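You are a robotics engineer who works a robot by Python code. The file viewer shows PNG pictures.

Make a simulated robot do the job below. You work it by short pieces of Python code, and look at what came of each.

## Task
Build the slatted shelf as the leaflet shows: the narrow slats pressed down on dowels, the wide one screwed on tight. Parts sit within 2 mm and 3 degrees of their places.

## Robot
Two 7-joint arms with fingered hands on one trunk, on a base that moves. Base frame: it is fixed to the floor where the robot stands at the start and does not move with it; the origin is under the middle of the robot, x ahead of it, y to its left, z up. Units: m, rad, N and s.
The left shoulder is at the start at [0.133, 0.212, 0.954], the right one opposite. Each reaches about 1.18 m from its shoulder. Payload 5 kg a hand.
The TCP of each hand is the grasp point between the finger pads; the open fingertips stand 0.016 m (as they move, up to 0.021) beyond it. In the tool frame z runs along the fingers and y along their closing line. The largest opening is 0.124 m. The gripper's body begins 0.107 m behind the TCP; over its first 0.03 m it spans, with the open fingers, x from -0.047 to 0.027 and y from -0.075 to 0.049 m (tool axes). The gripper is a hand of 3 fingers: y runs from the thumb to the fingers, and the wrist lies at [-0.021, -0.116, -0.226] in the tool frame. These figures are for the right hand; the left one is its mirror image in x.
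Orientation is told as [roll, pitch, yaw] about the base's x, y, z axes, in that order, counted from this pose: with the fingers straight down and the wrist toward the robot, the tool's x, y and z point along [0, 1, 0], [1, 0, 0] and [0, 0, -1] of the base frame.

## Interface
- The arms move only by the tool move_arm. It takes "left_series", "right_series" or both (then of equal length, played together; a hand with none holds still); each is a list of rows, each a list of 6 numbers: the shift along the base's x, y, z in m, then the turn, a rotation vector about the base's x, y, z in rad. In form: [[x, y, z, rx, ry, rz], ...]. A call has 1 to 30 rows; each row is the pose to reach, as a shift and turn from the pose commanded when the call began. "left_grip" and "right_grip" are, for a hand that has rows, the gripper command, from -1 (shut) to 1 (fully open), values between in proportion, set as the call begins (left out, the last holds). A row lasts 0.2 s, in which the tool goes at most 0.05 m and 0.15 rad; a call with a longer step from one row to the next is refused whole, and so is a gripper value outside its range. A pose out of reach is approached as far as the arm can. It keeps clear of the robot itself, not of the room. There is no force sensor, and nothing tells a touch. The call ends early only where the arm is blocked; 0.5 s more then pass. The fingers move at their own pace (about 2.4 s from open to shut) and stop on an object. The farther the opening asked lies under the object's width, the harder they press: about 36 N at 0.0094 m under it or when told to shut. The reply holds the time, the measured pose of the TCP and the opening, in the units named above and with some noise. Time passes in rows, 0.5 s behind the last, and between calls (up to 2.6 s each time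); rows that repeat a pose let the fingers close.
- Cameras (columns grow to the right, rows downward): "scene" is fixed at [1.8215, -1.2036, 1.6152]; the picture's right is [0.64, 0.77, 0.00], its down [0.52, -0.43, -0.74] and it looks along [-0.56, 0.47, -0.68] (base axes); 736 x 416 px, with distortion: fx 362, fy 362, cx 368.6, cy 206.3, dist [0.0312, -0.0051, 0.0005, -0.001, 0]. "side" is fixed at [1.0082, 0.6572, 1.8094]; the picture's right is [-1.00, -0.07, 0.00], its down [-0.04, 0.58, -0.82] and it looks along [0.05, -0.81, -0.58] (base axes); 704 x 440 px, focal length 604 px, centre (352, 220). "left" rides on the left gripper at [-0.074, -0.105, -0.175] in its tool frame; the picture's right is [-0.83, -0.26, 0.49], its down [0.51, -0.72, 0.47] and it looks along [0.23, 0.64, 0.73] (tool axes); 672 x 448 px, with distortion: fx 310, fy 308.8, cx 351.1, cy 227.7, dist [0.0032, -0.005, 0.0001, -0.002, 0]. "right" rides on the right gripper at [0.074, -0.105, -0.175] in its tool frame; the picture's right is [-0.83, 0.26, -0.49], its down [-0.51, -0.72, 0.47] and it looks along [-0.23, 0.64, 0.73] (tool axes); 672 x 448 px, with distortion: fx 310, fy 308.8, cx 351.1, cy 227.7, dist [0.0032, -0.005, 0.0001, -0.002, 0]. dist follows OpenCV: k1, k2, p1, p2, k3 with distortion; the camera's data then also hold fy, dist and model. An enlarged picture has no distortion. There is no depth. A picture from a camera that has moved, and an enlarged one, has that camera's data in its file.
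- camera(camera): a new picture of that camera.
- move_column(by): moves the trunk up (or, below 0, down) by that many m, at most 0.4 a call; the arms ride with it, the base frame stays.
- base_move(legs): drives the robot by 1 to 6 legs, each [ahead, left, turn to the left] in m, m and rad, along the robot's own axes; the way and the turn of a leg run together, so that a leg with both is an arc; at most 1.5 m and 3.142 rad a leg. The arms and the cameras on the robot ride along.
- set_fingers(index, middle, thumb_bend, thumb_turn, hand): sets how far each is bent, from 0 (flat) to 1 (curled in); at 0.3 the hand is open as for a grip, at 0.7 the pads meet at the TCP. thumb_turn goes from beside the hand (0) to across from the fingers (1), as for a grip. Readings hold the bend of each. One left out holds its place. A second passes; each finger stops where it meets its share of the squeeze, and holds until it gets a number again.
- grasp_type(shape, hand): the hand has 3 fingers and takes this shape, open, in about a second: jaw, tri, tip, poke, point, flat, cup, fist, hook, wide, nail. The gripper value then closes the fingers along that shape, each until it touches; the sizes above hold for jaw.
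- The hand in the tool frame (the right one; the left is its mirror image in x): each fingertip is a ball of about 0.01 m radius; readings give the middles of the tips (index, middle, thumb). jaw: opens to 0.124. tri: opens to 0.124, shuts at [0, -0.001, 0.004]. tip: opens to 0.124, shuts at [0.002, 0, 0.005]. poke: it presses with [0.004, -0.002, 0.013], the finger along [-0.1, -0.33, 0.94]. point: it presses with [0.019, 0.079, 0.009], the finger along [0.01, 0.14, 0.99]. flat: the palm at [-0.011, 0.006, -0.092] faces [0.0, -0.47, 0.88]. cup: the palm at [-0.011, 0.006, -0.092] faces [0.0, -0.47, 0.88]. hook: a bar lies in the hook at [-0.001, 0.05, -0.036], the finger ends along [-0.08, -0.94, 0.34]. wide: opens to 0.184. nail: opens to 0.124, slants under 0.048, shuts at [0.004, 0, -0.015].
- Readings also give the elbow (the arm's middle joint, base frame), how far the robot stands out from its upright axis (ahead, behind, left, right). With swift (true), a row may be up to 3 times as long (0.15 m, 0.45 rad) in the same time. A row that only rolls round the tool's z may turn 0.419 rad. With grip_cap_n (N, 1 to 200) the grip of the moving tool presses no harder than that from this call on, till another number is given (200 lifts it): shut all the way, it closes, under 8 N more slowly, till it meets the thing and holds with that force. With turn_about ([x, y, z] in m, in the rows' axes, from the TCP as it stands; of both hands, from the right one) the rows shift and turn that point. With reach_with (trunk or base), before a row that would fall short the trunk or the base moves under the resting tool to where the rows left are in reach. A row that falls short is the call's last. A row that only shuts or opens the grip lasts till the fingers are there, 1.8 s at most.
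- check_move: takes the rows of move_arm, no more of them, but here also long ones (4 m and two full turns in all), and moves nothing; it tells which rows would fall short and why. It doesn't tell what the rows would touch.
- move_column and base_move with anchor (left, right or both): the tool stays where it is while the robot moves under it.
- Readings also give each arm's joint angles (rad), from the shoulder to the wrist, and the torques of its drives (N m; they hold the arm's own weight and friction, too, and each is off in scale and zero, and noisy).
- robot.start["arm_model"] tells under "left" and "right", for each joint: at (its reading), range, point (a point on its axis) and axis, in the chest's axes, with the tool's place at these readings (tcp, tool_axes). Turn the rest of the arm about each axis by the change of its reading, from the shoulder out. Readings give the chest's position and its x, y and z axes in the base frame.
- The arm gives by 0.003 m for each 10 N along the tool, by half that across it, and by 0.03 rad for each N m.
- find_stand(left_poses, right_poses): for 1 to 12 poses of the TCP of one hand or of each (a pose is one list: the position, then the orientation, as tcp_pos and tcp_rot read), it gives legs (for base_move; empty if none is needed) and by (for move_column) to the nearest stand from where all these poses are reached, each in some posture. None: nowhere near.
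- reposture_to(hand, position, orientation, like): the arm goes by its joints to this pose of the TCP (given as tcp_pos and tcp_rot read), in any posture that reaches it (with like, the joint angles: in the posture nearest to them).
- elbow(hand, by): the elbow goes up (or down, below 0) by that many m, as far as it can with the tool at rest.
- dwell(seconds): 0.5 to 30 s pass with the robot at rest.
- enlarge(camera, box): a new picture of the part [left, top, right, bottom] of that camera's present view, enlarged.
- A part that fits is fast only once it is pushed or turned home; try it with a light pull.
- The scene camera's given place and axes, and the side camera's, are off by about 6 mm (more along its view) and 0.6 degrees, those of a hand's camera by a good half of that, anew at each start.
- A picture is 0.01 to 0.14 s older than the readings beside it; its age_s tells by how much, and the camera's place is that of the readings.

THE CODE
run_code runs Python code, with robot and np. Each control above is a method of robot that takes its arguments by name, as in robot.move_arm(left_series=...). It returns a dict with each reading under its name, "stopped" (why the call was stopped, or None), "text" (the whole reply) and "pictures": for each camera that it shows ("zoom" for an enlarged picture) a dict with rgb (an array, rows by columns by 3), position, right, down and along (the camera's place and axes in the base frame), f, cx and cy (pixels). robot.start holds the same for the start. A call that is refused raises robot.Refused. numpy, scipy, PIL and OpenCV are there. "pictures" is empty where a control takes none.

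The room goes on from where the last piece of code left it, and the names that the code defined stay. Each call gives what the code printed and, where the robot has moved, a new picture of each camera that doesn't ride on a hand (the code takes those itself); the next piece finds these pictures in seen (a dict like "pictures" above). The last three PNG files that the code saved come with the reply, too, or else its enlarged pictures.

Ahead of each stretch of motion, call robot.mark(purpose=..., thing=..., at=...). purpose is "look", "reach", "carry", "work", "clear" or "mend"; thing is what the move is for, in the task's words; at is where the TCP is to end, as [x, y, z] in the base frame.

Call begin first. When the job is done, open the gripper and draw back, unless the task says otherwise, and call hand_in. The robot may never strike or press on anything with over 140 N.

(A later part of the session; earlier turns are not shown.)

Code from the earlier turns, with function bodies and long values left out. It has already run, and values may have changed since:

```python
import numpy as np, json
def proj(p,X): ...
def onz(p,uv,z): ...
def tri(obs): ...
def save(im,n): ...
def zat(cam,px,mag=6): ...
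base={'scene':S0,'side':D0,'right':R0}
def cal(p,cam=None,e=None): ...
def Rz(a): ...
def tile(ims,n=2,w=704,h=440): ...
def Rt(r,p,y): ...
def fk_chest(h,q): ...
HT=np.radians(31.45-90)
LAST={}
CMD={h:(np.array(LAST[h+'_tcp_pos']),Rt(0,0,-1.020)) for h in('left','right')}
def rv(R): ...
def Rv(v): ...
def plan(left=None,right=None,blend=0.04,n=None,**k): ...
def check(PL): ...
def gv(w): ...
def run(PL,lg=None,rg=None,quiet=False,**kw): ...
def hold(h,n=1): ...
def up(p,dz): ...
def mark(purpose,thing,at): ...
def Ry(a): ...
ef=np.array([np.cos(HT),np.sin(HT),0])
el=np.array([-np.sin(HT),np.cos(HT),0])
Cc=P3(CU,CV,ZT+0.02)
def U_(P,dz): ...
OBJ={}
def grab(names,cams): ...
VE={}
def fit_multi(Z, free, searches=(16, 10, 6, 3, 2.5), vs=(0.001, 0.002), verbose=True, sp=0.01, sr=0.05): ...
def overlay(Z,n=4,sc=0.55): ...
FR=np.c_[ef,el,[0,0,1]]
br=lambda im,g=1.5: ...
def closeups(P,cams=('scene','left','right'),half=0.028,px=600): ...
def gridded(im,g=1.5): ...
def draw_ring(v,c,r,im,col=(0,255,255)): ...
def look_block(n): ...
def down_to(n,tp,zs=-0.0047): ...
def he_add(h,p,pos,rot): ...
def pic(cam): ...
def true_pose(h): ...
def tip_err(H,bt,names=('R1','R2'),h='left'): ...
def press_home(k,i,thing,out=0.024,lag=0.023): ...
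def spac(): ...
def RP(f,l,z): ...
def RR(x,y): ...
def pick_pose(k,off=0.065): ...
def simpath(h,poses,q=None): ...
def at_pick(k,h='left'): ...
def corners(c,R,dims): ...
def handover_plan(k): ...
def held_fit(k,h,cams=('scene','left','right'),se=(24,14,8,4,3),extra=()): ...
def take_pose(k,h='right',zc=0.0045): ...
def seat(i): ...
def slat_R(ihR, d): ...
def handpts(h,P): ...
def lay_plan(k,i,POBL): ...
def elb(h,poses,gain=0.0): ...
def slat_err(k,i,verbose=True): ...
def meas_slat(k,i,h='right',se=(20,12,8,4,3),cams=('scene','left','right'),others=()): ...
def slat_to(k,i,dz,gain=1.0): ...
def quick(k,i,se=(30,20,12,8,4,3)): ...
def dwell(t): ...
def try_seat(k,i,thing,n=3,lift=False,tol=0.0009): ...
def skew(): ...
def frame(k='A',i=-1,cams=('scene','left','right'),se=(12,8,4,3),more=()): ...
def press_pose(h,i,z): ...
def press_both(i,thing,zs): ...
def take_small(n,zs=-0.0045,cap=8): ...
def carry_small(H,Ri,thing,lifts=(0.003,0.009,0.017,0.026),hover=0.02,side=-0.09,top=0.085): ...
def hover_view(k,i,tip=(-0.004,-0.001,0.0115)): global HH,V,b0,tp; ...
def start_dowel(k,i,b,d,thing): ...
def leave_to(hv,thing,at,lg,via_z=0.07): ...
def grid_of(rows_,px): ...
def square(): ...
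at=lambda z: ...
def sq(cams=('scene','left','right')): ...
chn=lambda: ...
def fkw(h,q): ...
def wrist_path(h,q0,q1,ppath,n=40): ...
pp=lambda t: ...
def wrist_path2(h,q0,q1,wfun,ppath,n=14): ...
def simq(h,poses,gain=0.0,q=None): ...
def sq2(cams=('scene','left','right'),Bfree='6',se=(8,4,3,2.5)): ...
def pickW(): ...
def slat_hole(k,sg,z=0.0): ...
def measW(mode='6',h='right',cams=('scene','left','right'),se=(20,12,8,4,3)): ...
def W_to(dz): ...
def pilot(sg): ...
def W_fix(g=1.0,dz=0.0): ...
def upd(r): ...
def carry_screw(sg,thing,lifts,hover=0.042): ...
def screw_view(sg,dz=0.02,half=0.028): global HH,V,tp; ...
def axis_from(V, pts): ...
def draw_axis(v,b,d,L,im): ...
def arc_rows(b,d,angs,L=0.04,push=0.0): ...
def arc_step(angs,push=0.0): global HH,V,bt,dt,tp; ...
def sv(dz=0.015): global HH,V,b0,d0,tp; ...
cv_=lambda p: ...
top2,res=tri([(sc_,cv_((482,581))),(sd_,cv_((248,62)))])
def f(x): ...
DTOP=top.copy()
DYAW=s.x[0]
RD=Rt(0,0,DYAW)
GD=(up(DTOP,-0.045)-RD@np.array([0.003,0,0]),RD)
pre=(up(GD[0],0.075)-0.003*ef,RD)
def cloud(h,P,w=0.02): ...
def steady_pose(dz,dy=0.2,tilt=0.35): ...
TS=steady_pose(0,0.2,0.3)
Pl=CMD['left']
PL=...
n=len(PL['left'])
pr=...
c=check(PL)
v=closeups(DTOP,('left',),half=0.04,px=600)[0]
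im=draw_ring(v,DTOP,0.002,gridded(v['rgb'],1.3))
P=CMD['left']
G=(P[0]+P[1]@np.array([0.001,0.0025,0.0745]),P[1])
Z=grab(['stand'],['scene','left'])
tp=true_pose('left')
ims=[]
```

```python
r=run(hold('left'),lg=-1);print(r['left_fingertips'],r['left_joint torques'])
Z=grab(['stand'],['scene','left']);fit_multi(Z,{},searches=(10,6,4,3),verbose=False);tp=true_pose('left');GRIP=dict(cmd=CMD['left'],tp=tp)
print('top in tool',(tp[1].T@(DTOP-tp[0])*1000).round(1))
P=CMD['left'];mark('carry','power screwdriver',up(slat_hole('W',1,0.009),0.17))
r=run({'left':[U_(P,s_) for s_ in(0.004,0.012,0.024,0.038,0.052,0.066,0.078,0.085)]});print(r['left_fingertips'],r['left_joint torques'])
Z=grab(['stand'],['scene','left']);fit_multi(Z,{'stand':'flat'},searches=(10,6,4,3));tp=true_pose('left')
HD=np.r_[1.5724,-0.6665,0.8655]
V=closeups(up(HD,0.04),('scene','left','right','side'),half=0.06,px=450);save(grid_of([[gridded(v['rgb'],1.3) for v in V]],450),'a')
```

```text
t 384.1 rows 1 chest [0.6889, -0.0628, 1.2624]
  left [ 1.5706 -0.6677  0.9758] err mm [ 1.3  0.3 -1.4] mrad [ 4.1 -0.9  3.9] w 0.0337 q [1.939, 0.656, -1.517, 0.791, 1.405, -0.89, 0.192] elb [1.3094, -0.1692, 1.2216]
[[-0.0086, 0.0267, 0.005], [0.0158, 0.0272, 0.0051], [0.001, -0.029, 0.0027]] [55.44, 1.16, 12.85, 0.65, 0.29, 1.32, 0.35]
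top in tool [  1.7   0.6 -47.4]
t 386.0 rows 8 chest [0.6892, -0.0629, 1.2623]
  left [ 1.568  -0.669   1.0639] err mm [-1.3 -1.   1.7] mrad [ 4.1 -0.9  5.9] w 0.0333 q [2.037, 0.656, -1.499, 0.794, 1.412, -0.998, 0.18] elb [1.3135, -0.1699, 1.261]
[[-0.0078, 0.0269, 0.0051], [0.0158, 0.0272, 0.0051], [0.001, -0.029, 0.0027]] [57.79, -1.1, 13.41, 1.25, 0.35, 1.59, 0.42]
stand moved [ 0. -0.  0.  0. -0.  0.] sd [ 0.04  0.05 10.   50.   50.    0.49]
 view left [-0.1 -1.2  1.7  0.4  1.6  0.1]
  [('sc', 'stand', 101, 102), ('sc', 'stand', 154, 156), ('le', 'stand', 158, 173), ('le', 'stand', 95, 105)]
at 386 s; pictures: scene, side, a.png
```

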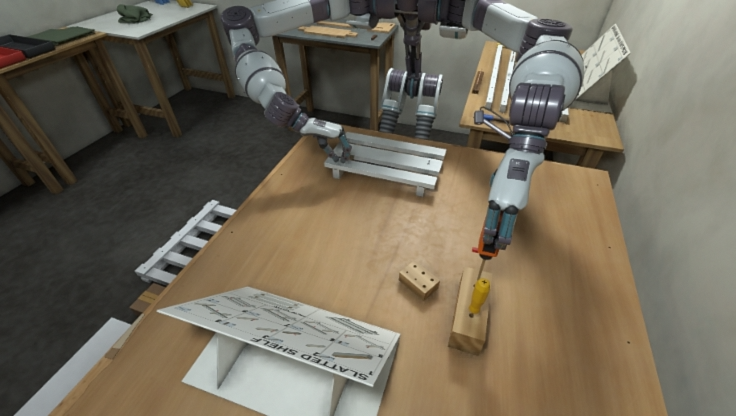

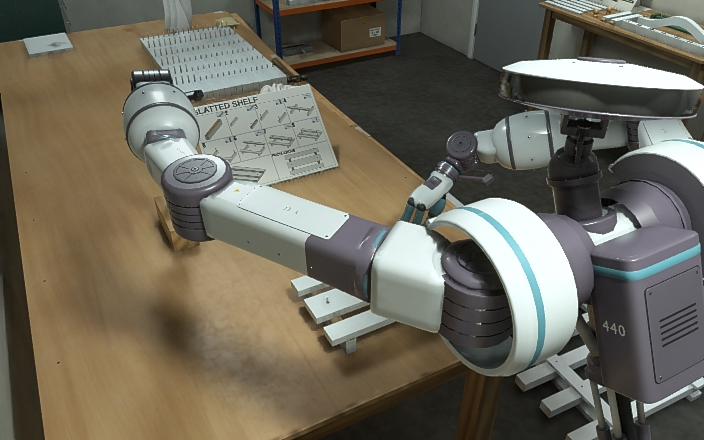

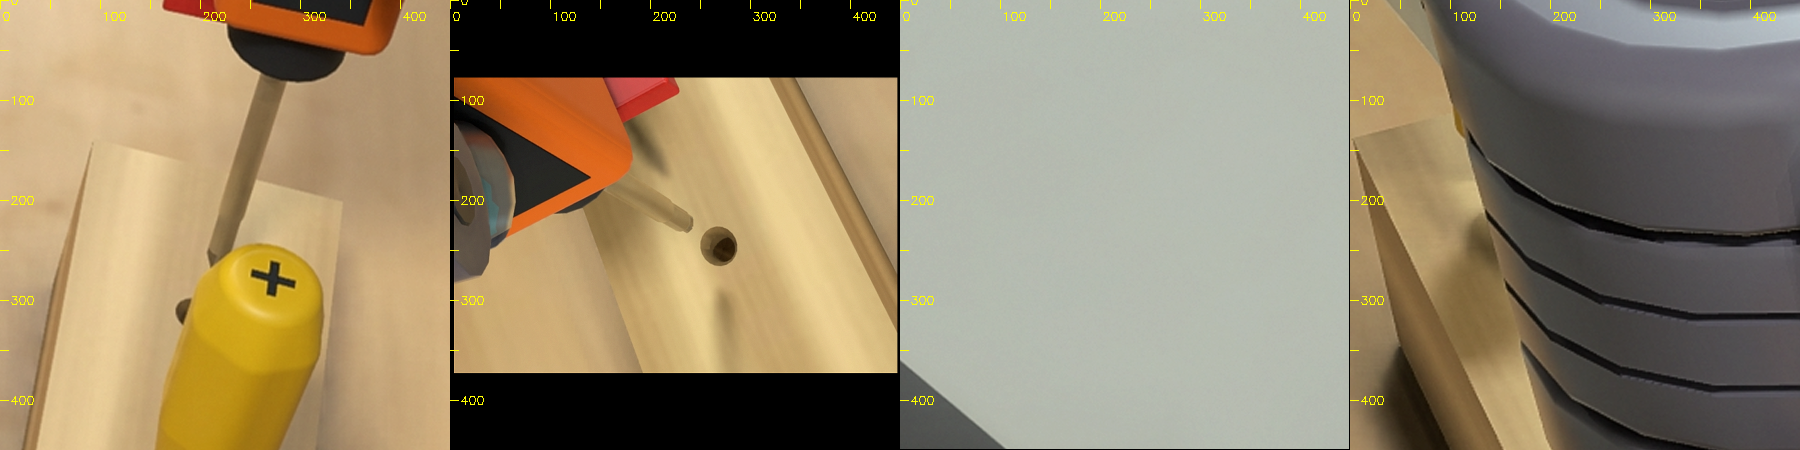

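```python
b,res=tri([(V[0],np.array([212,268.])),(V[1],np.array([240,226.]))]);print(b,res,(tp[1].T@(b-tp[0])*1000).round(1))
V=closeups(b+[0,0,0.008],('scene','left'),half=0.022,px=700);save(grid_of([[draw_ring(v,b,0.001,gridded(v['rgb'],1.2)) for v in V]],700),'a')
```

```text
[ 1.5738 -0.6689  0.89  ] [4.185401238360287e-05, 4.185401238338438e-05] [  3.3   0.9 171.2]
at 386 s; pictures: a.png
```

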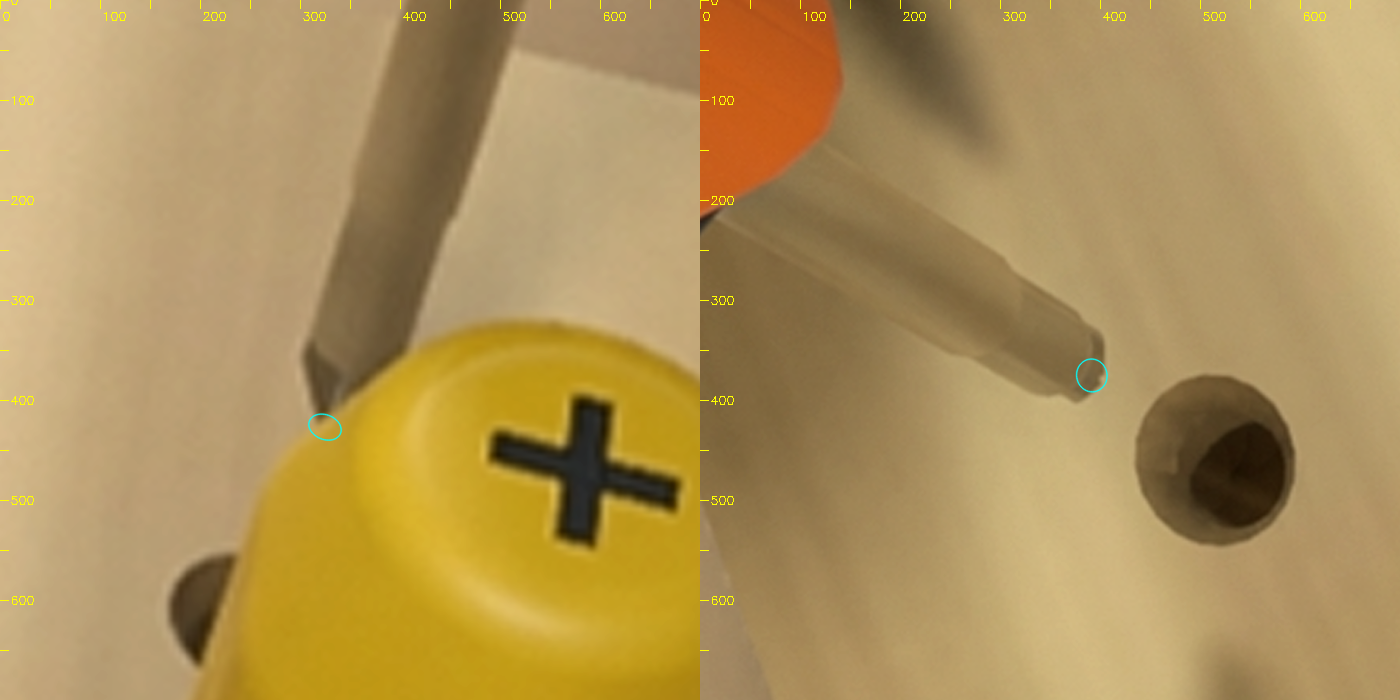

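```python
BT=np.array([0.0033,0.0009,0.172]);RW=Rt(0,0,DYAW-1.4)
def drv_pose(X,R): return X-R@BT,R
HL_=slat_hole('W',1,0.009);T=drv_pose(up(HL_,0.02+0.012)+0.001*el,RW);P=CMD['left']
PL=plan(left=[(up(P[0],0.025)-0.03*ef,P[1]),U_(T,0.03),T],blend=0.03,v0=0.01,v1=0.003,acc=0.008);c=check(PL)
print(np.round([(p+R@BT)[2] for p,R in PL['left']],3));print(simq('left',PL['left'])[-1])
if 'every row' in c['text']:
    r=run(PL);print(r['left_fingertips'])
    Z,e=measW('flat',h=None,se=(10,6,4,3));HH=slat_hole('W',1,0.009);tp=true_pose('left');b0=tp[0]+tp[1]@BT;print('pred tip',(FR.T@(b0-HH)*1000).round(1))
    V=closeups(up(HH,0.026),('scene','left','right'),half=0.025,px=600)
    save(grid_of([[draw_axis(v,b0,-tp[1][:,2],0.04,draw_ring(v,HH,0.004,gridded(v['rgb'],1.1))) for v in V]],600),'a')
```

```text
17 rows: every row is in reach
left fingertips at the last pose, as now bent (base frame): [[1.107, -0.377, 1.053], [1.122, -0.394, 1.053], [1.153, -0.344, 1.055]]
[0.899 0.91  0.915 0.915 0.915 0.915 0.915 0.915 0.915 0.915 0.915 0.915 0.916 0.915 0.907 0.892 0.886]
[ 1.94  1.28 -1.4   2.19  1.92 -1.09 -0.55  0.    1.24]
t 390.0 rows 17 chest [0.6901, -0.0623, 1.2626]
  left [ 1.131  -0.3636  1.0571] err mm [-1.1  0.5 -0.5] mrad [-2.2 -2.   6.9] w 0.0325 q [1.958, 1.285, -1.422, 2.194, 1.92, -1.082, -0.545] elb [1.3498, 0.1234, 1.2432]
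[[-0.0076, 0.0268, 0.0041], [0.0158, 0.0272, 0.0051], [0.001, -0.029, 0.0027]]
W hole minus pilot (fwd,left,up): right [0.22 0.38 0.  ] left [-0.12  0.38  0.  ] | slats vs rails [array([0.46, 0.21]), array([0.32, 0.11])] B-A -0.11 180.19
pred tip [-0.1  1.  32.7]
at 390 s; pictures: scene, side, a.png
```

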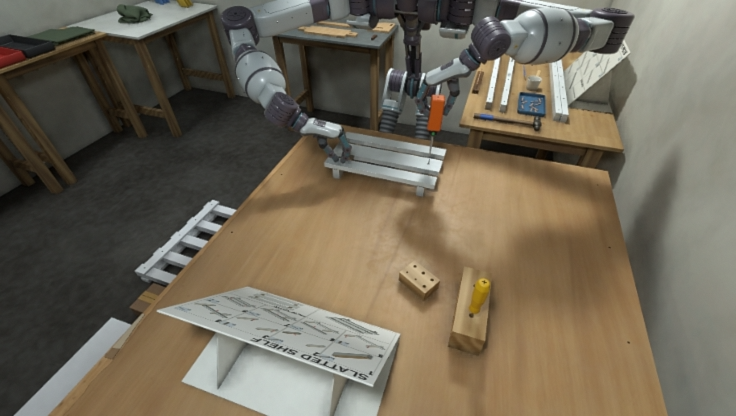

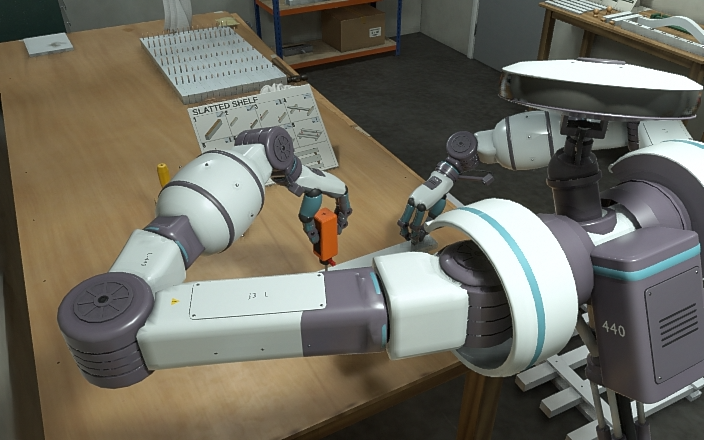

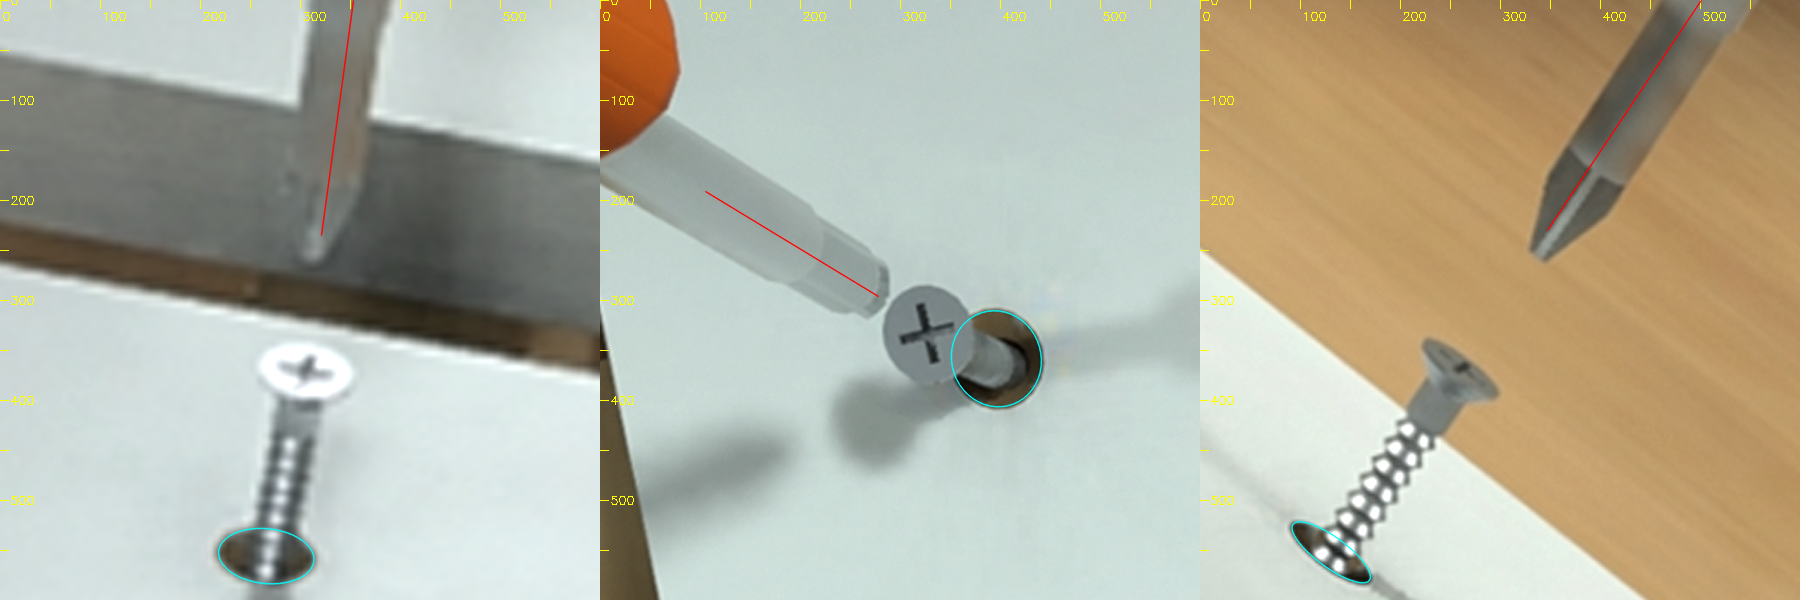

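```python
vs={v['src']:v for v in V}
b,d=axis_from(V,{'scene':((312,265),(346,5)),'right':((337,257),(508,5))})
hd,res=tri([(vs['scene'],np.array([306,371.])),(vs['left'],np.array([327,334.])),(vs['right'],np.array([261,369.]))])
print('tip',(FR.T@(b-HH)*1000).round(2),'axis',(FR.T@d).round(3),'head',(FR.T@(hd-HH)*1000).round(2),np.round(res,5));BT=tp[1].T@(b-tp[0]);print(BT*1000)
# cross direction of the screw against the tool's x
c1,c2=onz(vs['left'],np.array([[300,341.],[353,325.]]),hd[2]);dd=tp[1].T@(c2-c1);print('cross vs tool x deg',np.degrees(np.arctan2(dd[1],dd[0]))%90)
P=CMD['left'];T=(P[0]+hd-b,P[1]);mark('work','left screw',up(T[0],-0.022))
r=run({'left':[U_(T,0.005),U_(T,0.0015)]})
def dv(sg,dz=0.02,half=0.018,cams=('scene','left','right'),g=1.1,fit=True):
    global HH,tp,b0,V
    if fit: Z,e=measW('flat',h=None,se=(8,4,3))
    else:
        for h in('left','right'): base[h]=pic(h)
        VE.clear()
    HH=slat_hole('W',sg,0.009);tp=true_pose('left');b0=tp[0]+tp[1]@BT;print('pred tip',(FR.T@(b0-HH)*1000).round(1),'lag',(FR.T@(tp[0]-CMD['left'][0])*1000).round(1),(FR.T@rv(tp[1]@CMD['left'][1].T)*1000).round(1),'torques',LAST['left_joint torques'])
    V=closeups(up(HH,dz),cams,half=half,px=600)
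    save(grid_of([[draw_axis(v,b0,-tp[1][:,2],0.02,draw_ring(v,HH,0.004,gridded(v['rgb'],g))) for v in V]],600),'a')
dv(1)
```

```text
res mm [0.23 0.23]
tip [ 0.6   0.73 30.32] axis [ 0.004 -0.002  1.   ] head [ 0.29  1.35 19.14] [0.0002 0.0001 0.0001]
[  3.9319   1.2971 174.358 ]
cross vs tool x deg 8.24810516687873
t 390.8 rows 2 chest [0.6901, -0.0624, 1.2626]
  left [ 1.1306 -0.3623  1.0456] err mm [-1.9  1.2 -2.3] mrad [-0.7 -0.7  6.9] w 0.0325 q [1.943, 1.29, -1.428, 2.197, 1.909, -1.068, -0.552] elb [1.3516, 0.1264, 1.2443]
W hole minus pilot (fwd,left,up): right [0.06 0.42 0.  ] left [-0.15  0.42  0.  ] | slats vs rails [array([0.59, 0.1 ]), array([0.28, 0.07])] B-A -0.22 180.07
pred tip [-3.4  1.6 20.4] lag [-4.2  0.2  0.4] [-1.6 -1.6  5.9] torques [29.43, 1.65, 16.41, -0.01, 1.22, 1.37, 0.49]
at 391 s; pictures: scene, side, a.png
```

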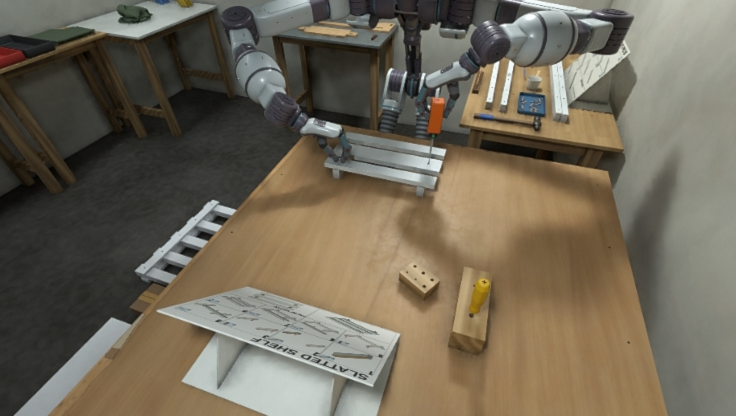

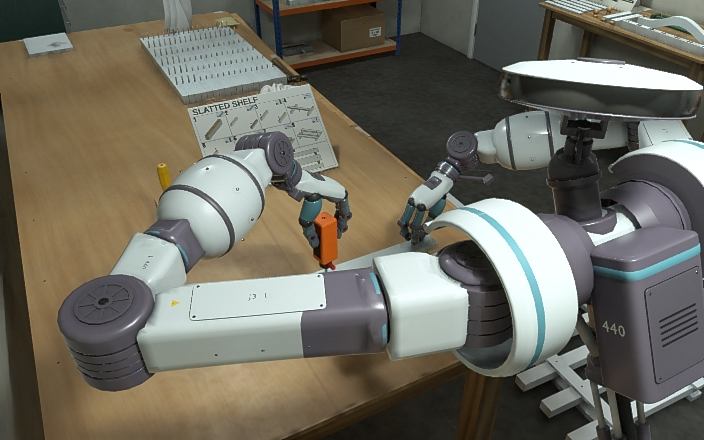

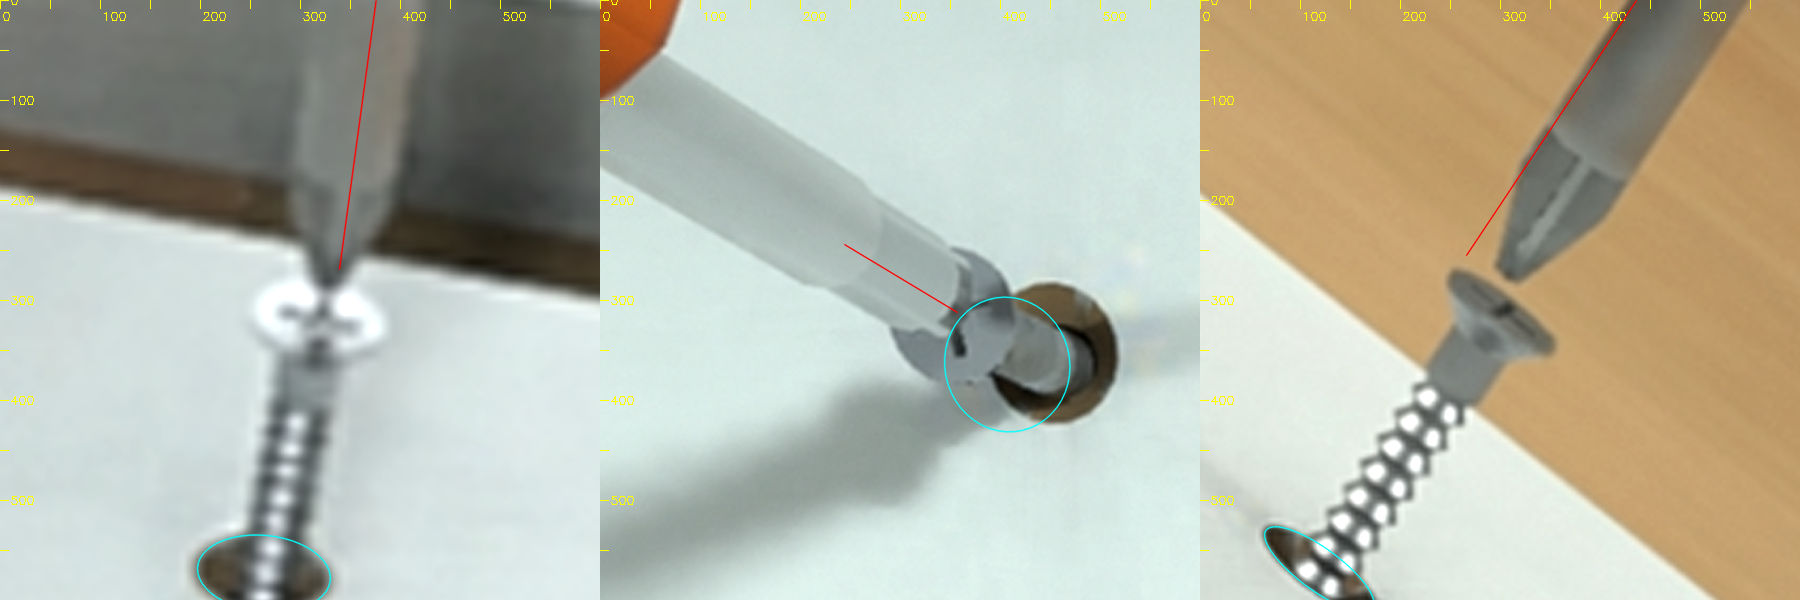

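```python
vs={v['src']:v for v in V}
b,res=tri([(vs['scene'],np.array([327,291.])),(vs['right'],np.array([308,277.]))]);hd,res2=tri([(vs['scene'],np.array([320,319.])),(vs['right'],np.array([302,310.]))])
print('tip-head',(FR.T@(b-hd)*1000).round(2),np.round(res+res2,5),'head',(FR.T@(hd-HH)*1000).round(2))
P=CMD['left'];e=hd-b;T=(P[0]+np.r_[0.8*e[:2],e[2]],P[1])
r=run({'left':[U_(T,0.0008),U_(T,-0.0015),U_(T,-0.0035)]});dv(1)
```

```text
tip-head [-0.76  0.11  1.67] [0.0001 0.0001 0.     0.    ] head [ 0.29  1.39 19.16]
t 392.1 rows 3 chest [0.6897, -0.0622, 1.2627]
  left [ 1.1327 -0.364   1.0449] err mm [-0.   0.   2.2] mrad [-2.2 -2.   6.9] w 0.0331 q [1.934, 1.288, -1.429, 2.192, 1.904, -1.063, -0.559] elb [1.3492, 0.1225, 1.244]
W hole minus pilot (fwd,left,up): right [0.21 0.43 0.  ] left [-0.15  0.42  0.  ] | slats vs rails [array([ 0.16, -0.01]), array([0.25, 0.11])] B-A -0.16 180.17
pred tip [ 1.6  1.8 15.8] lag [-0.3  0.5  1. ] [-2.2 -3.7  6. ] torques [27.22, 1.82, 14.17, 0.22, 0.96, 0.99, 0.37]
at 392 s; pictures: scene, side, a.png
```

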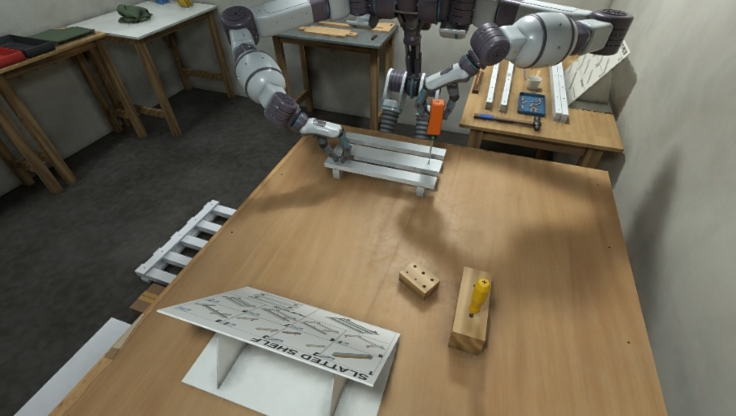

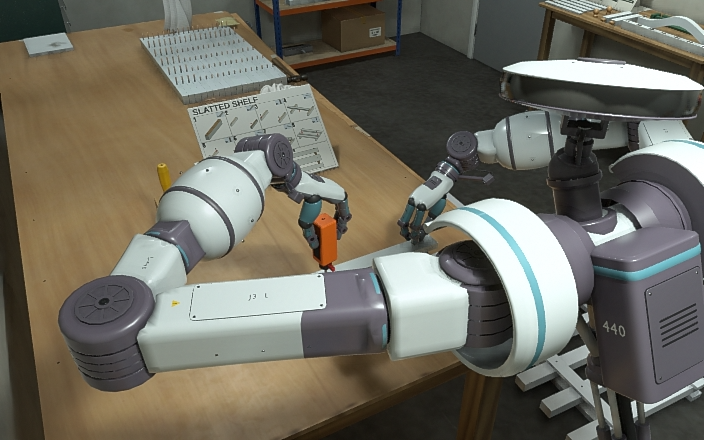

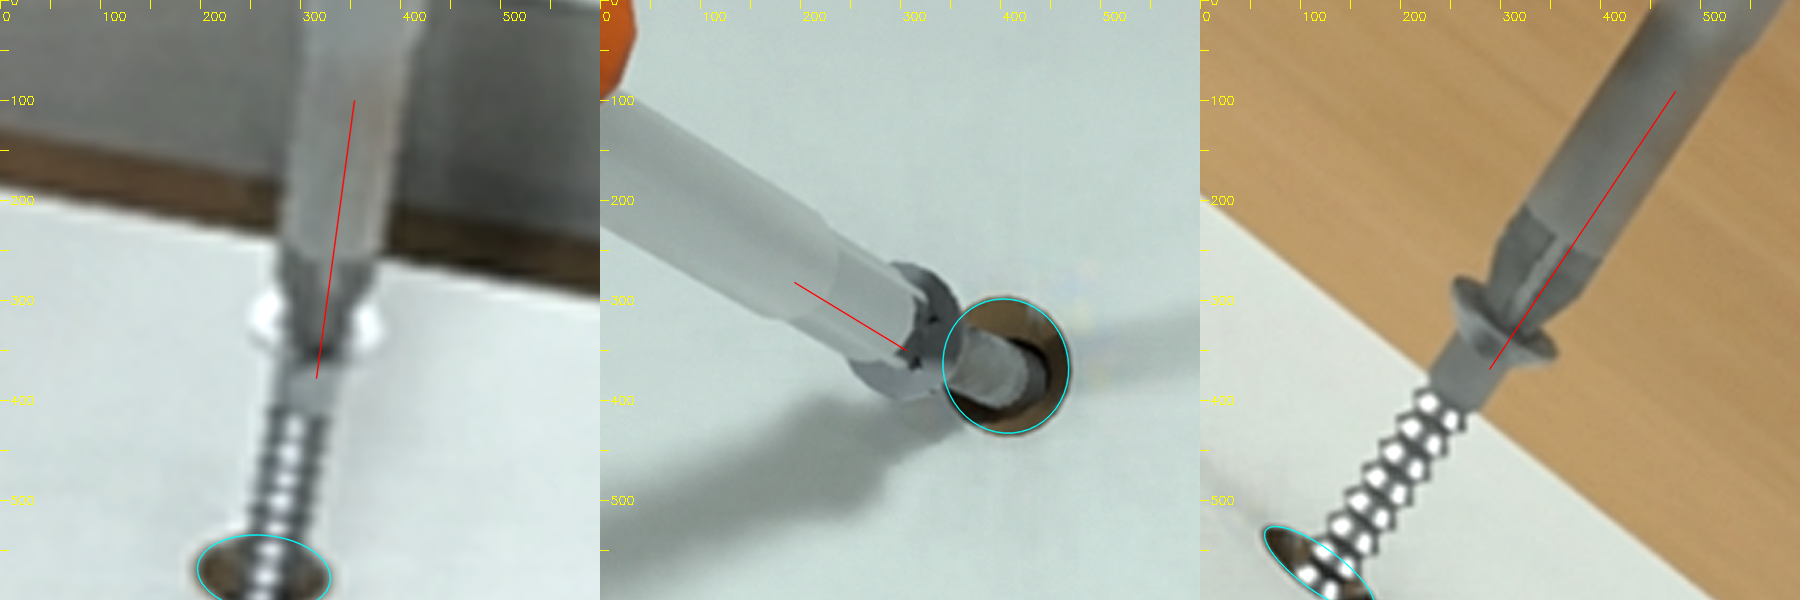

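```python
P=CMD['left'];T=(P[0]-0.0012*ef-0.0014*el,P[1])
r=run({'left':[U_(T,s_) for s_ in(-0.0015,-0.003,-0.0045,-0.006,-0.007)]});print(r['left_fingertips']);dv(1,dz=0.014,half=0.022)
```

```text
t 393.3 rows 5 chest [0.6904, -0.0624, 1.261]
  left [ 1.1309 -0.3641  1.0423] err mm [ 0.  -0.3  6.6] mrad [-7.9 -3.2  9. ] w 0.0331 q [1.929, 1.288, -1.428, 2.197, 1.895, -1.056, -0.552] elb [1.353, 0.1236, 1.2428]
[[-0.0068, 0.026, 0.0041], [0.0155, 0.0275, 0.0035], [0.001, -0.029, 0.0027]]
W hole minus pilot (fwd,left,up): right [0.17 0.33 0.  ] left [0.28 0.33 0.  ] | slats vs rails [array([0.46, 0.13]), array([0.32, 0.06])] B-A -0.1 180.09
pred tip [ 1.   2.6 11.8] lag [0.4 2.6 4. ] [-1.5 -6.4 11.7] torques [20.91, 1.98, 9.42, 0.3, -0.12, -0.1, 0.19]
at 401 s; pictures: scene, side, a.png
```

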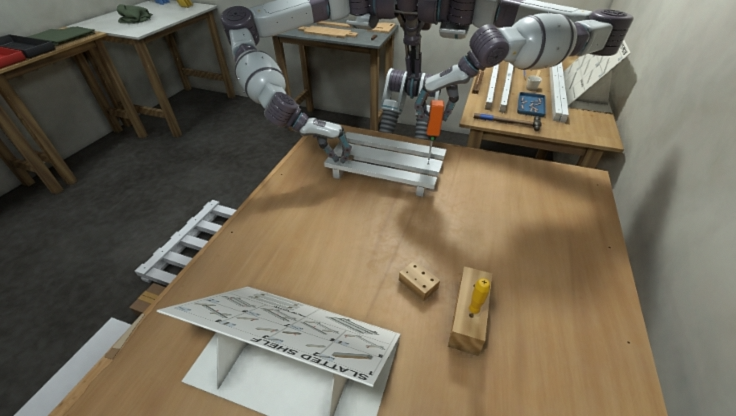

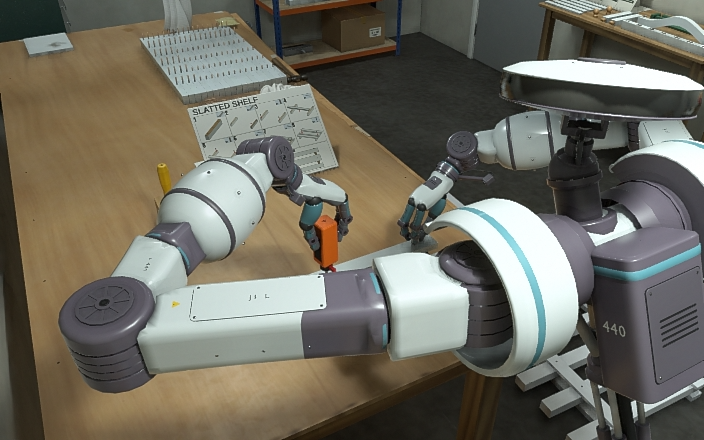

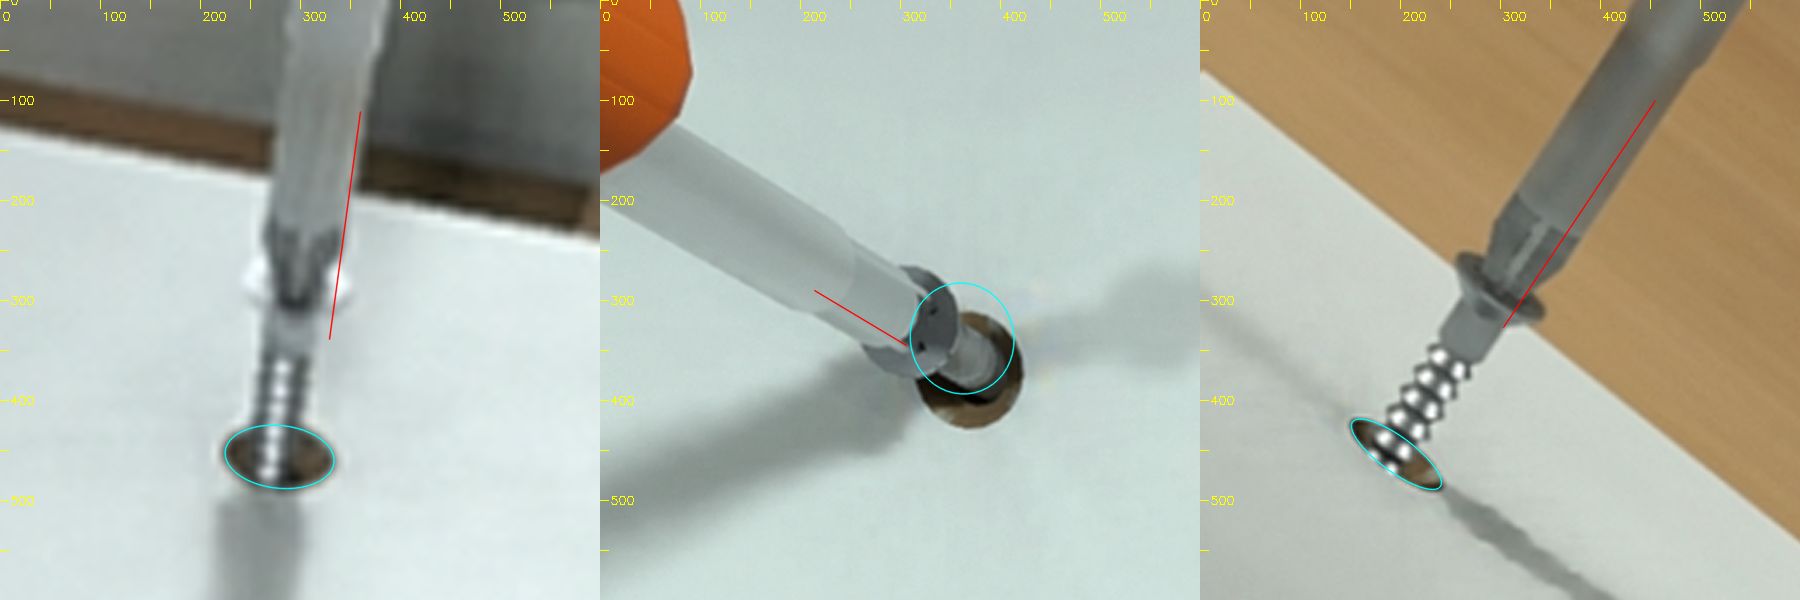

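```python
P=CMD['left'];r=run({'left':[U_(P,-0.002-0.0007*i) for i in range(1,13)]});print(r['left_fingertips'],r['left_joint torques'])
dv(1,dz=0.008,half=0.018)
```

```text
t 404.0 rows 12 chest [0.6903, -0.0624, 1.2609]
  left [ 1.1304 -0.3648  1.0344] err mm [-0.5 -1.   9.1] mrad [-5.2 -4.7 13.9] w 0.0333 q [1.916, 1.288, -1.431, 2.199, 1.881, -1.044, -0.548] elb [1.3502, 0.1271, 1.2383]
[[-0.0096, 0.0272, 0.0053], [0.0155, 0.0275, 0.0035], [-0.0008, -0.0287, 0.0027]] [20.15, 1.82, 9.13, 0.27, -0.03, -0.06, 0.04]
W hole minus pilot (fwd,left,up): right [0.15 0.41 0.  ] left [0.34 0.41 0.  ] | slats vs rails [array([0.42, 0.17]), array([0.41, 0.04])] B-A -0.12 180.15
pred tip [1.1 0.3 5.3] lag [0.7 0.1 7.8] [-0.5 -6.2 14.5] torques [20.15, 1.82, 9.13, 0.27, -0.03, -0.06, 0.04]
at 407 s; pictures: scene, side, a.png
```

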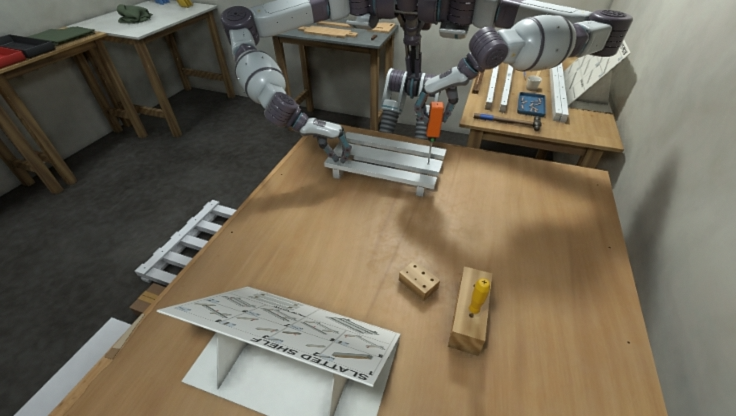

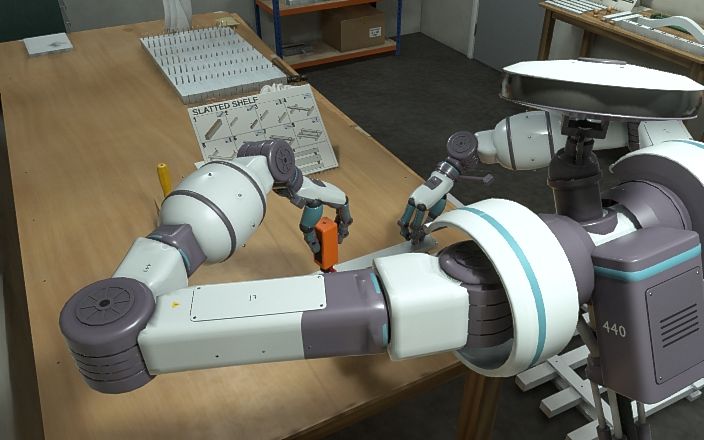

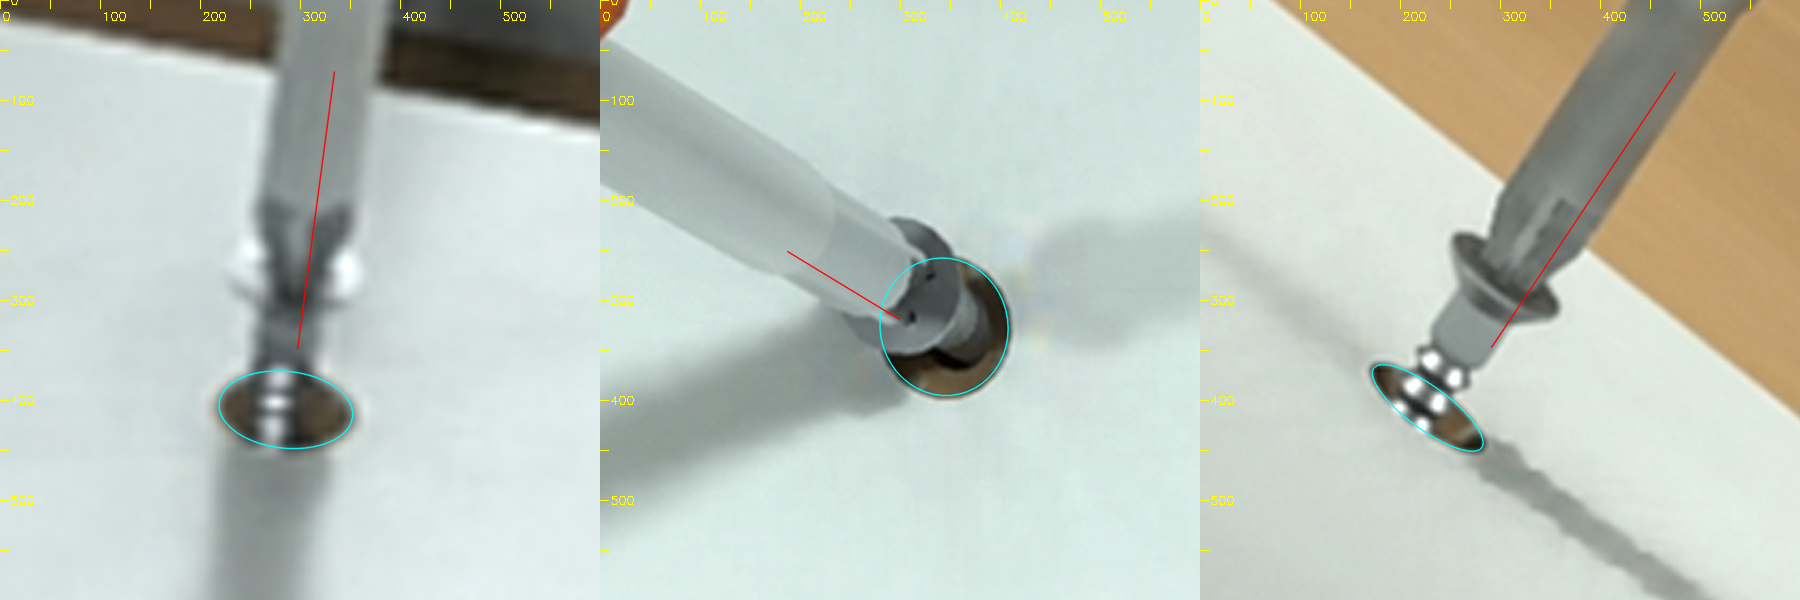

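```python
P=CMD['left'];T=(P[0]-0.0005*ef,P[1]);r=run({'left':[U_(T,-0.0012-0.0008*i) for i in range(1,15)]});print(r['left_fingertips'],r['left_joint torques'])
dv(1,dz=0.004,half=0.014)
```

```text
t 410.1 rows 14 chest [0.6903, -0.0623, 1.2618]
  left [ 1.1292 -0.3628  1.0261] err mm [-1.4  0.5 13.2] mrad [-1.7 -5.6 15.9] w 0.0337 q [1.899, 1.286, -1.435, 2.201, 1.864, -1.035, -0.546] elb [1.3485, 0.1234, 1.2362]
[[-0.0083, 0.0266, 0.0049], [0.0161, 0.0219, 0.0026], [-0.0097, -0.0292, 0.0032]] [14.25, 1.33, 3.32, 0.72, -1.12, -0.69, -0.46]
W hole minus pilot (fwd,left,up): right [0.23 0.07 0.  ] left [0.12 0.07 0.  ] | slats vs rails [array([0.75, 0.35]), array([0.34, 0.29])] B-A -0.31 180.1
pred tip [-0.4  2.6 -5.3] lag [-0.1  1.6  9.7] [ 3.1 -3.6 18.2] torques [14.25, 1.33, 3.32, 0.72, -1.12, -0.69, -0.46]
at 412 s; pictures: scene, side, a.png
```

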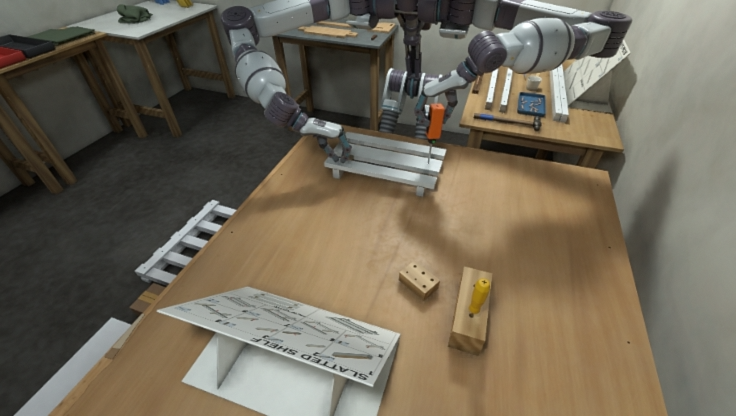

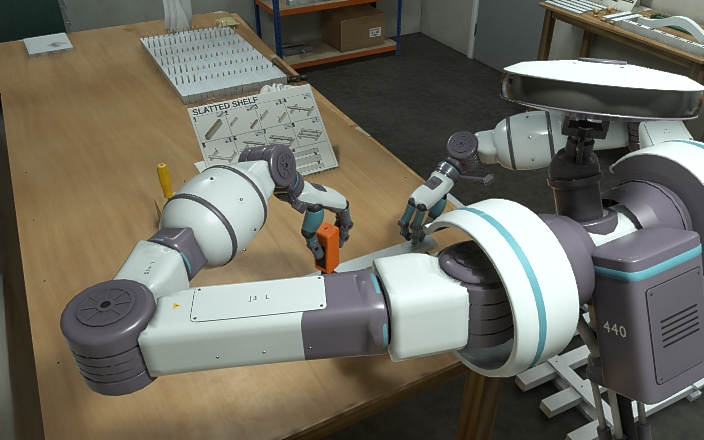

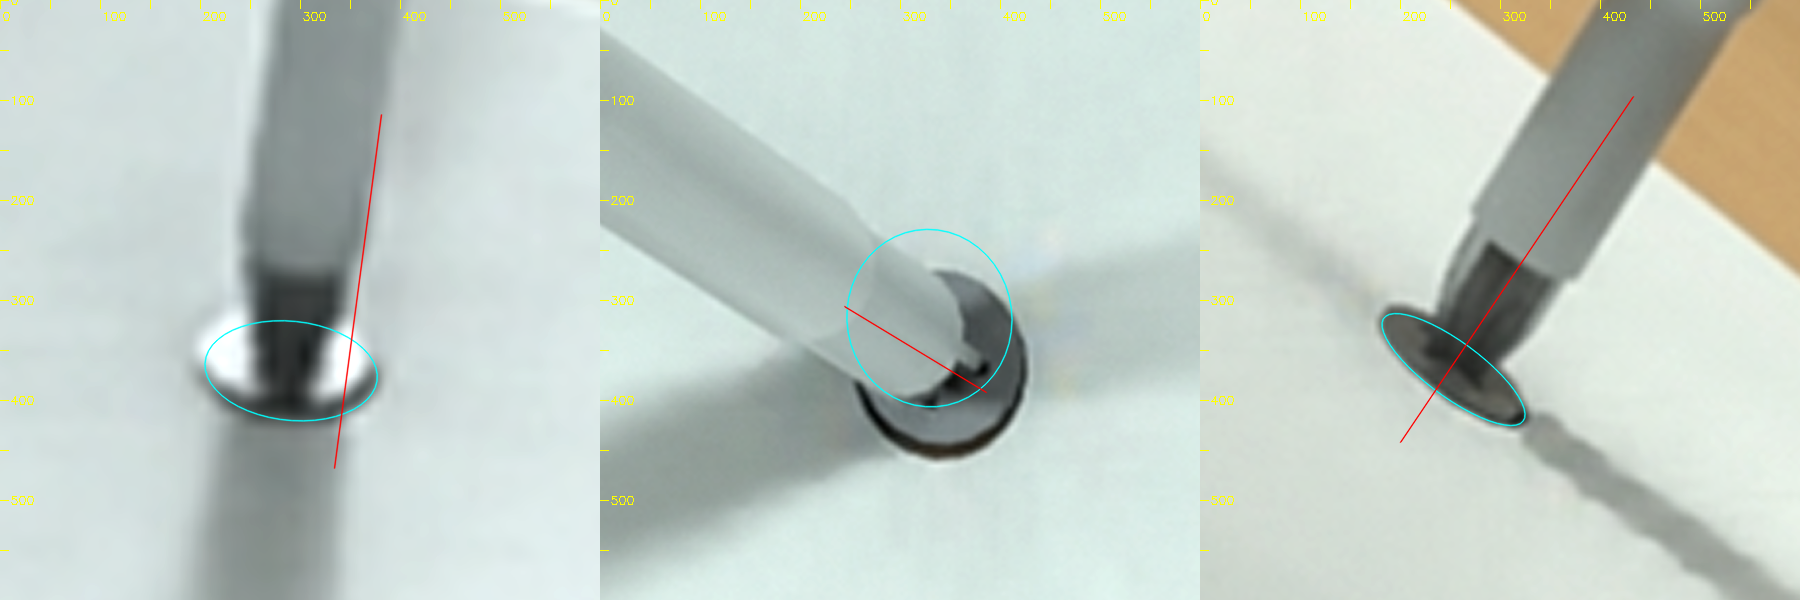

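```python
def wrench(tau,tau0,q,Xp):
    pc,Rc=chn();p,R,pts,ax=fk_chest('left',np.array(q));pts=pts@Rc.T+pc;ax=ax@Rc.T
    J=np.vstack([np.cross(ax,Xp-pts).T,ax.T]);sg=np.array([1,1,0.7,0.5,0.12,0.12,0.08]);d=np.array(tau0)-np.array(tau)
    A=J.T[:,[0,1,2,5]];w=np.linalg.lstsq(A/sg[:,None],d/sg,rcond=None)[0];return np.r_[FR.T@w[:3],w[3]].round(2),(A@w-d).round(2)
t0=[29.43, 1.65, 16.41, -0.01, 1.22, 1.37, 0.49];qn=LAST['left_joint angles']
for tau in([27.22, 1.82, 14.17, 0.22, 0.96, 0.99, 0.37],[20.91, 1.98, 9.42, 0.3, -0.12, -0.1, 0.19],[20.15, 1.82, 9.13, 0.27, -0.03, -0.06, 0.04],LAST['left_joint torques']): print(wrench(tau,t0,qn,HH))
base['left']=pic('left');base['right']=pic('right')
V=closeups(up(HH,0.15),('scene','side','left','right'),half=0.085,px=450);V2=closeups(HH,('scene','side','left','right'),half=0.008,px=450)
save(grid_of([[br(v['rgb'],1.2) for v in V],[br(v['rgb'],1.0) for v in V2]],450),'a')
```

```text
(array([-0.04,  0.29,  4.85,  0.1 ]), array([ 0.07,  0.42, -0.08,  0.1 , -0.  ,  0.01, -0.  ]))
(array([-0.56, -0.01, 16.97,  0.09]), array([-0.69,  0.43,  0.51,  0.61, -0.05,  0.01,  0.01]))
(array([-0.62,  0.51, 17.85,  0.27]), array([-1.06,  0.72,  0.54,  0.28, -0.02,  0.01,  0.  ]))
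(array([-2.06,  1.83, 32.  ,  0.56]), array([-0.82,  1.22,  0.49,  0.78, -0.05,  0.02,  0.01]))
at 412 s; pictures: a.png
```

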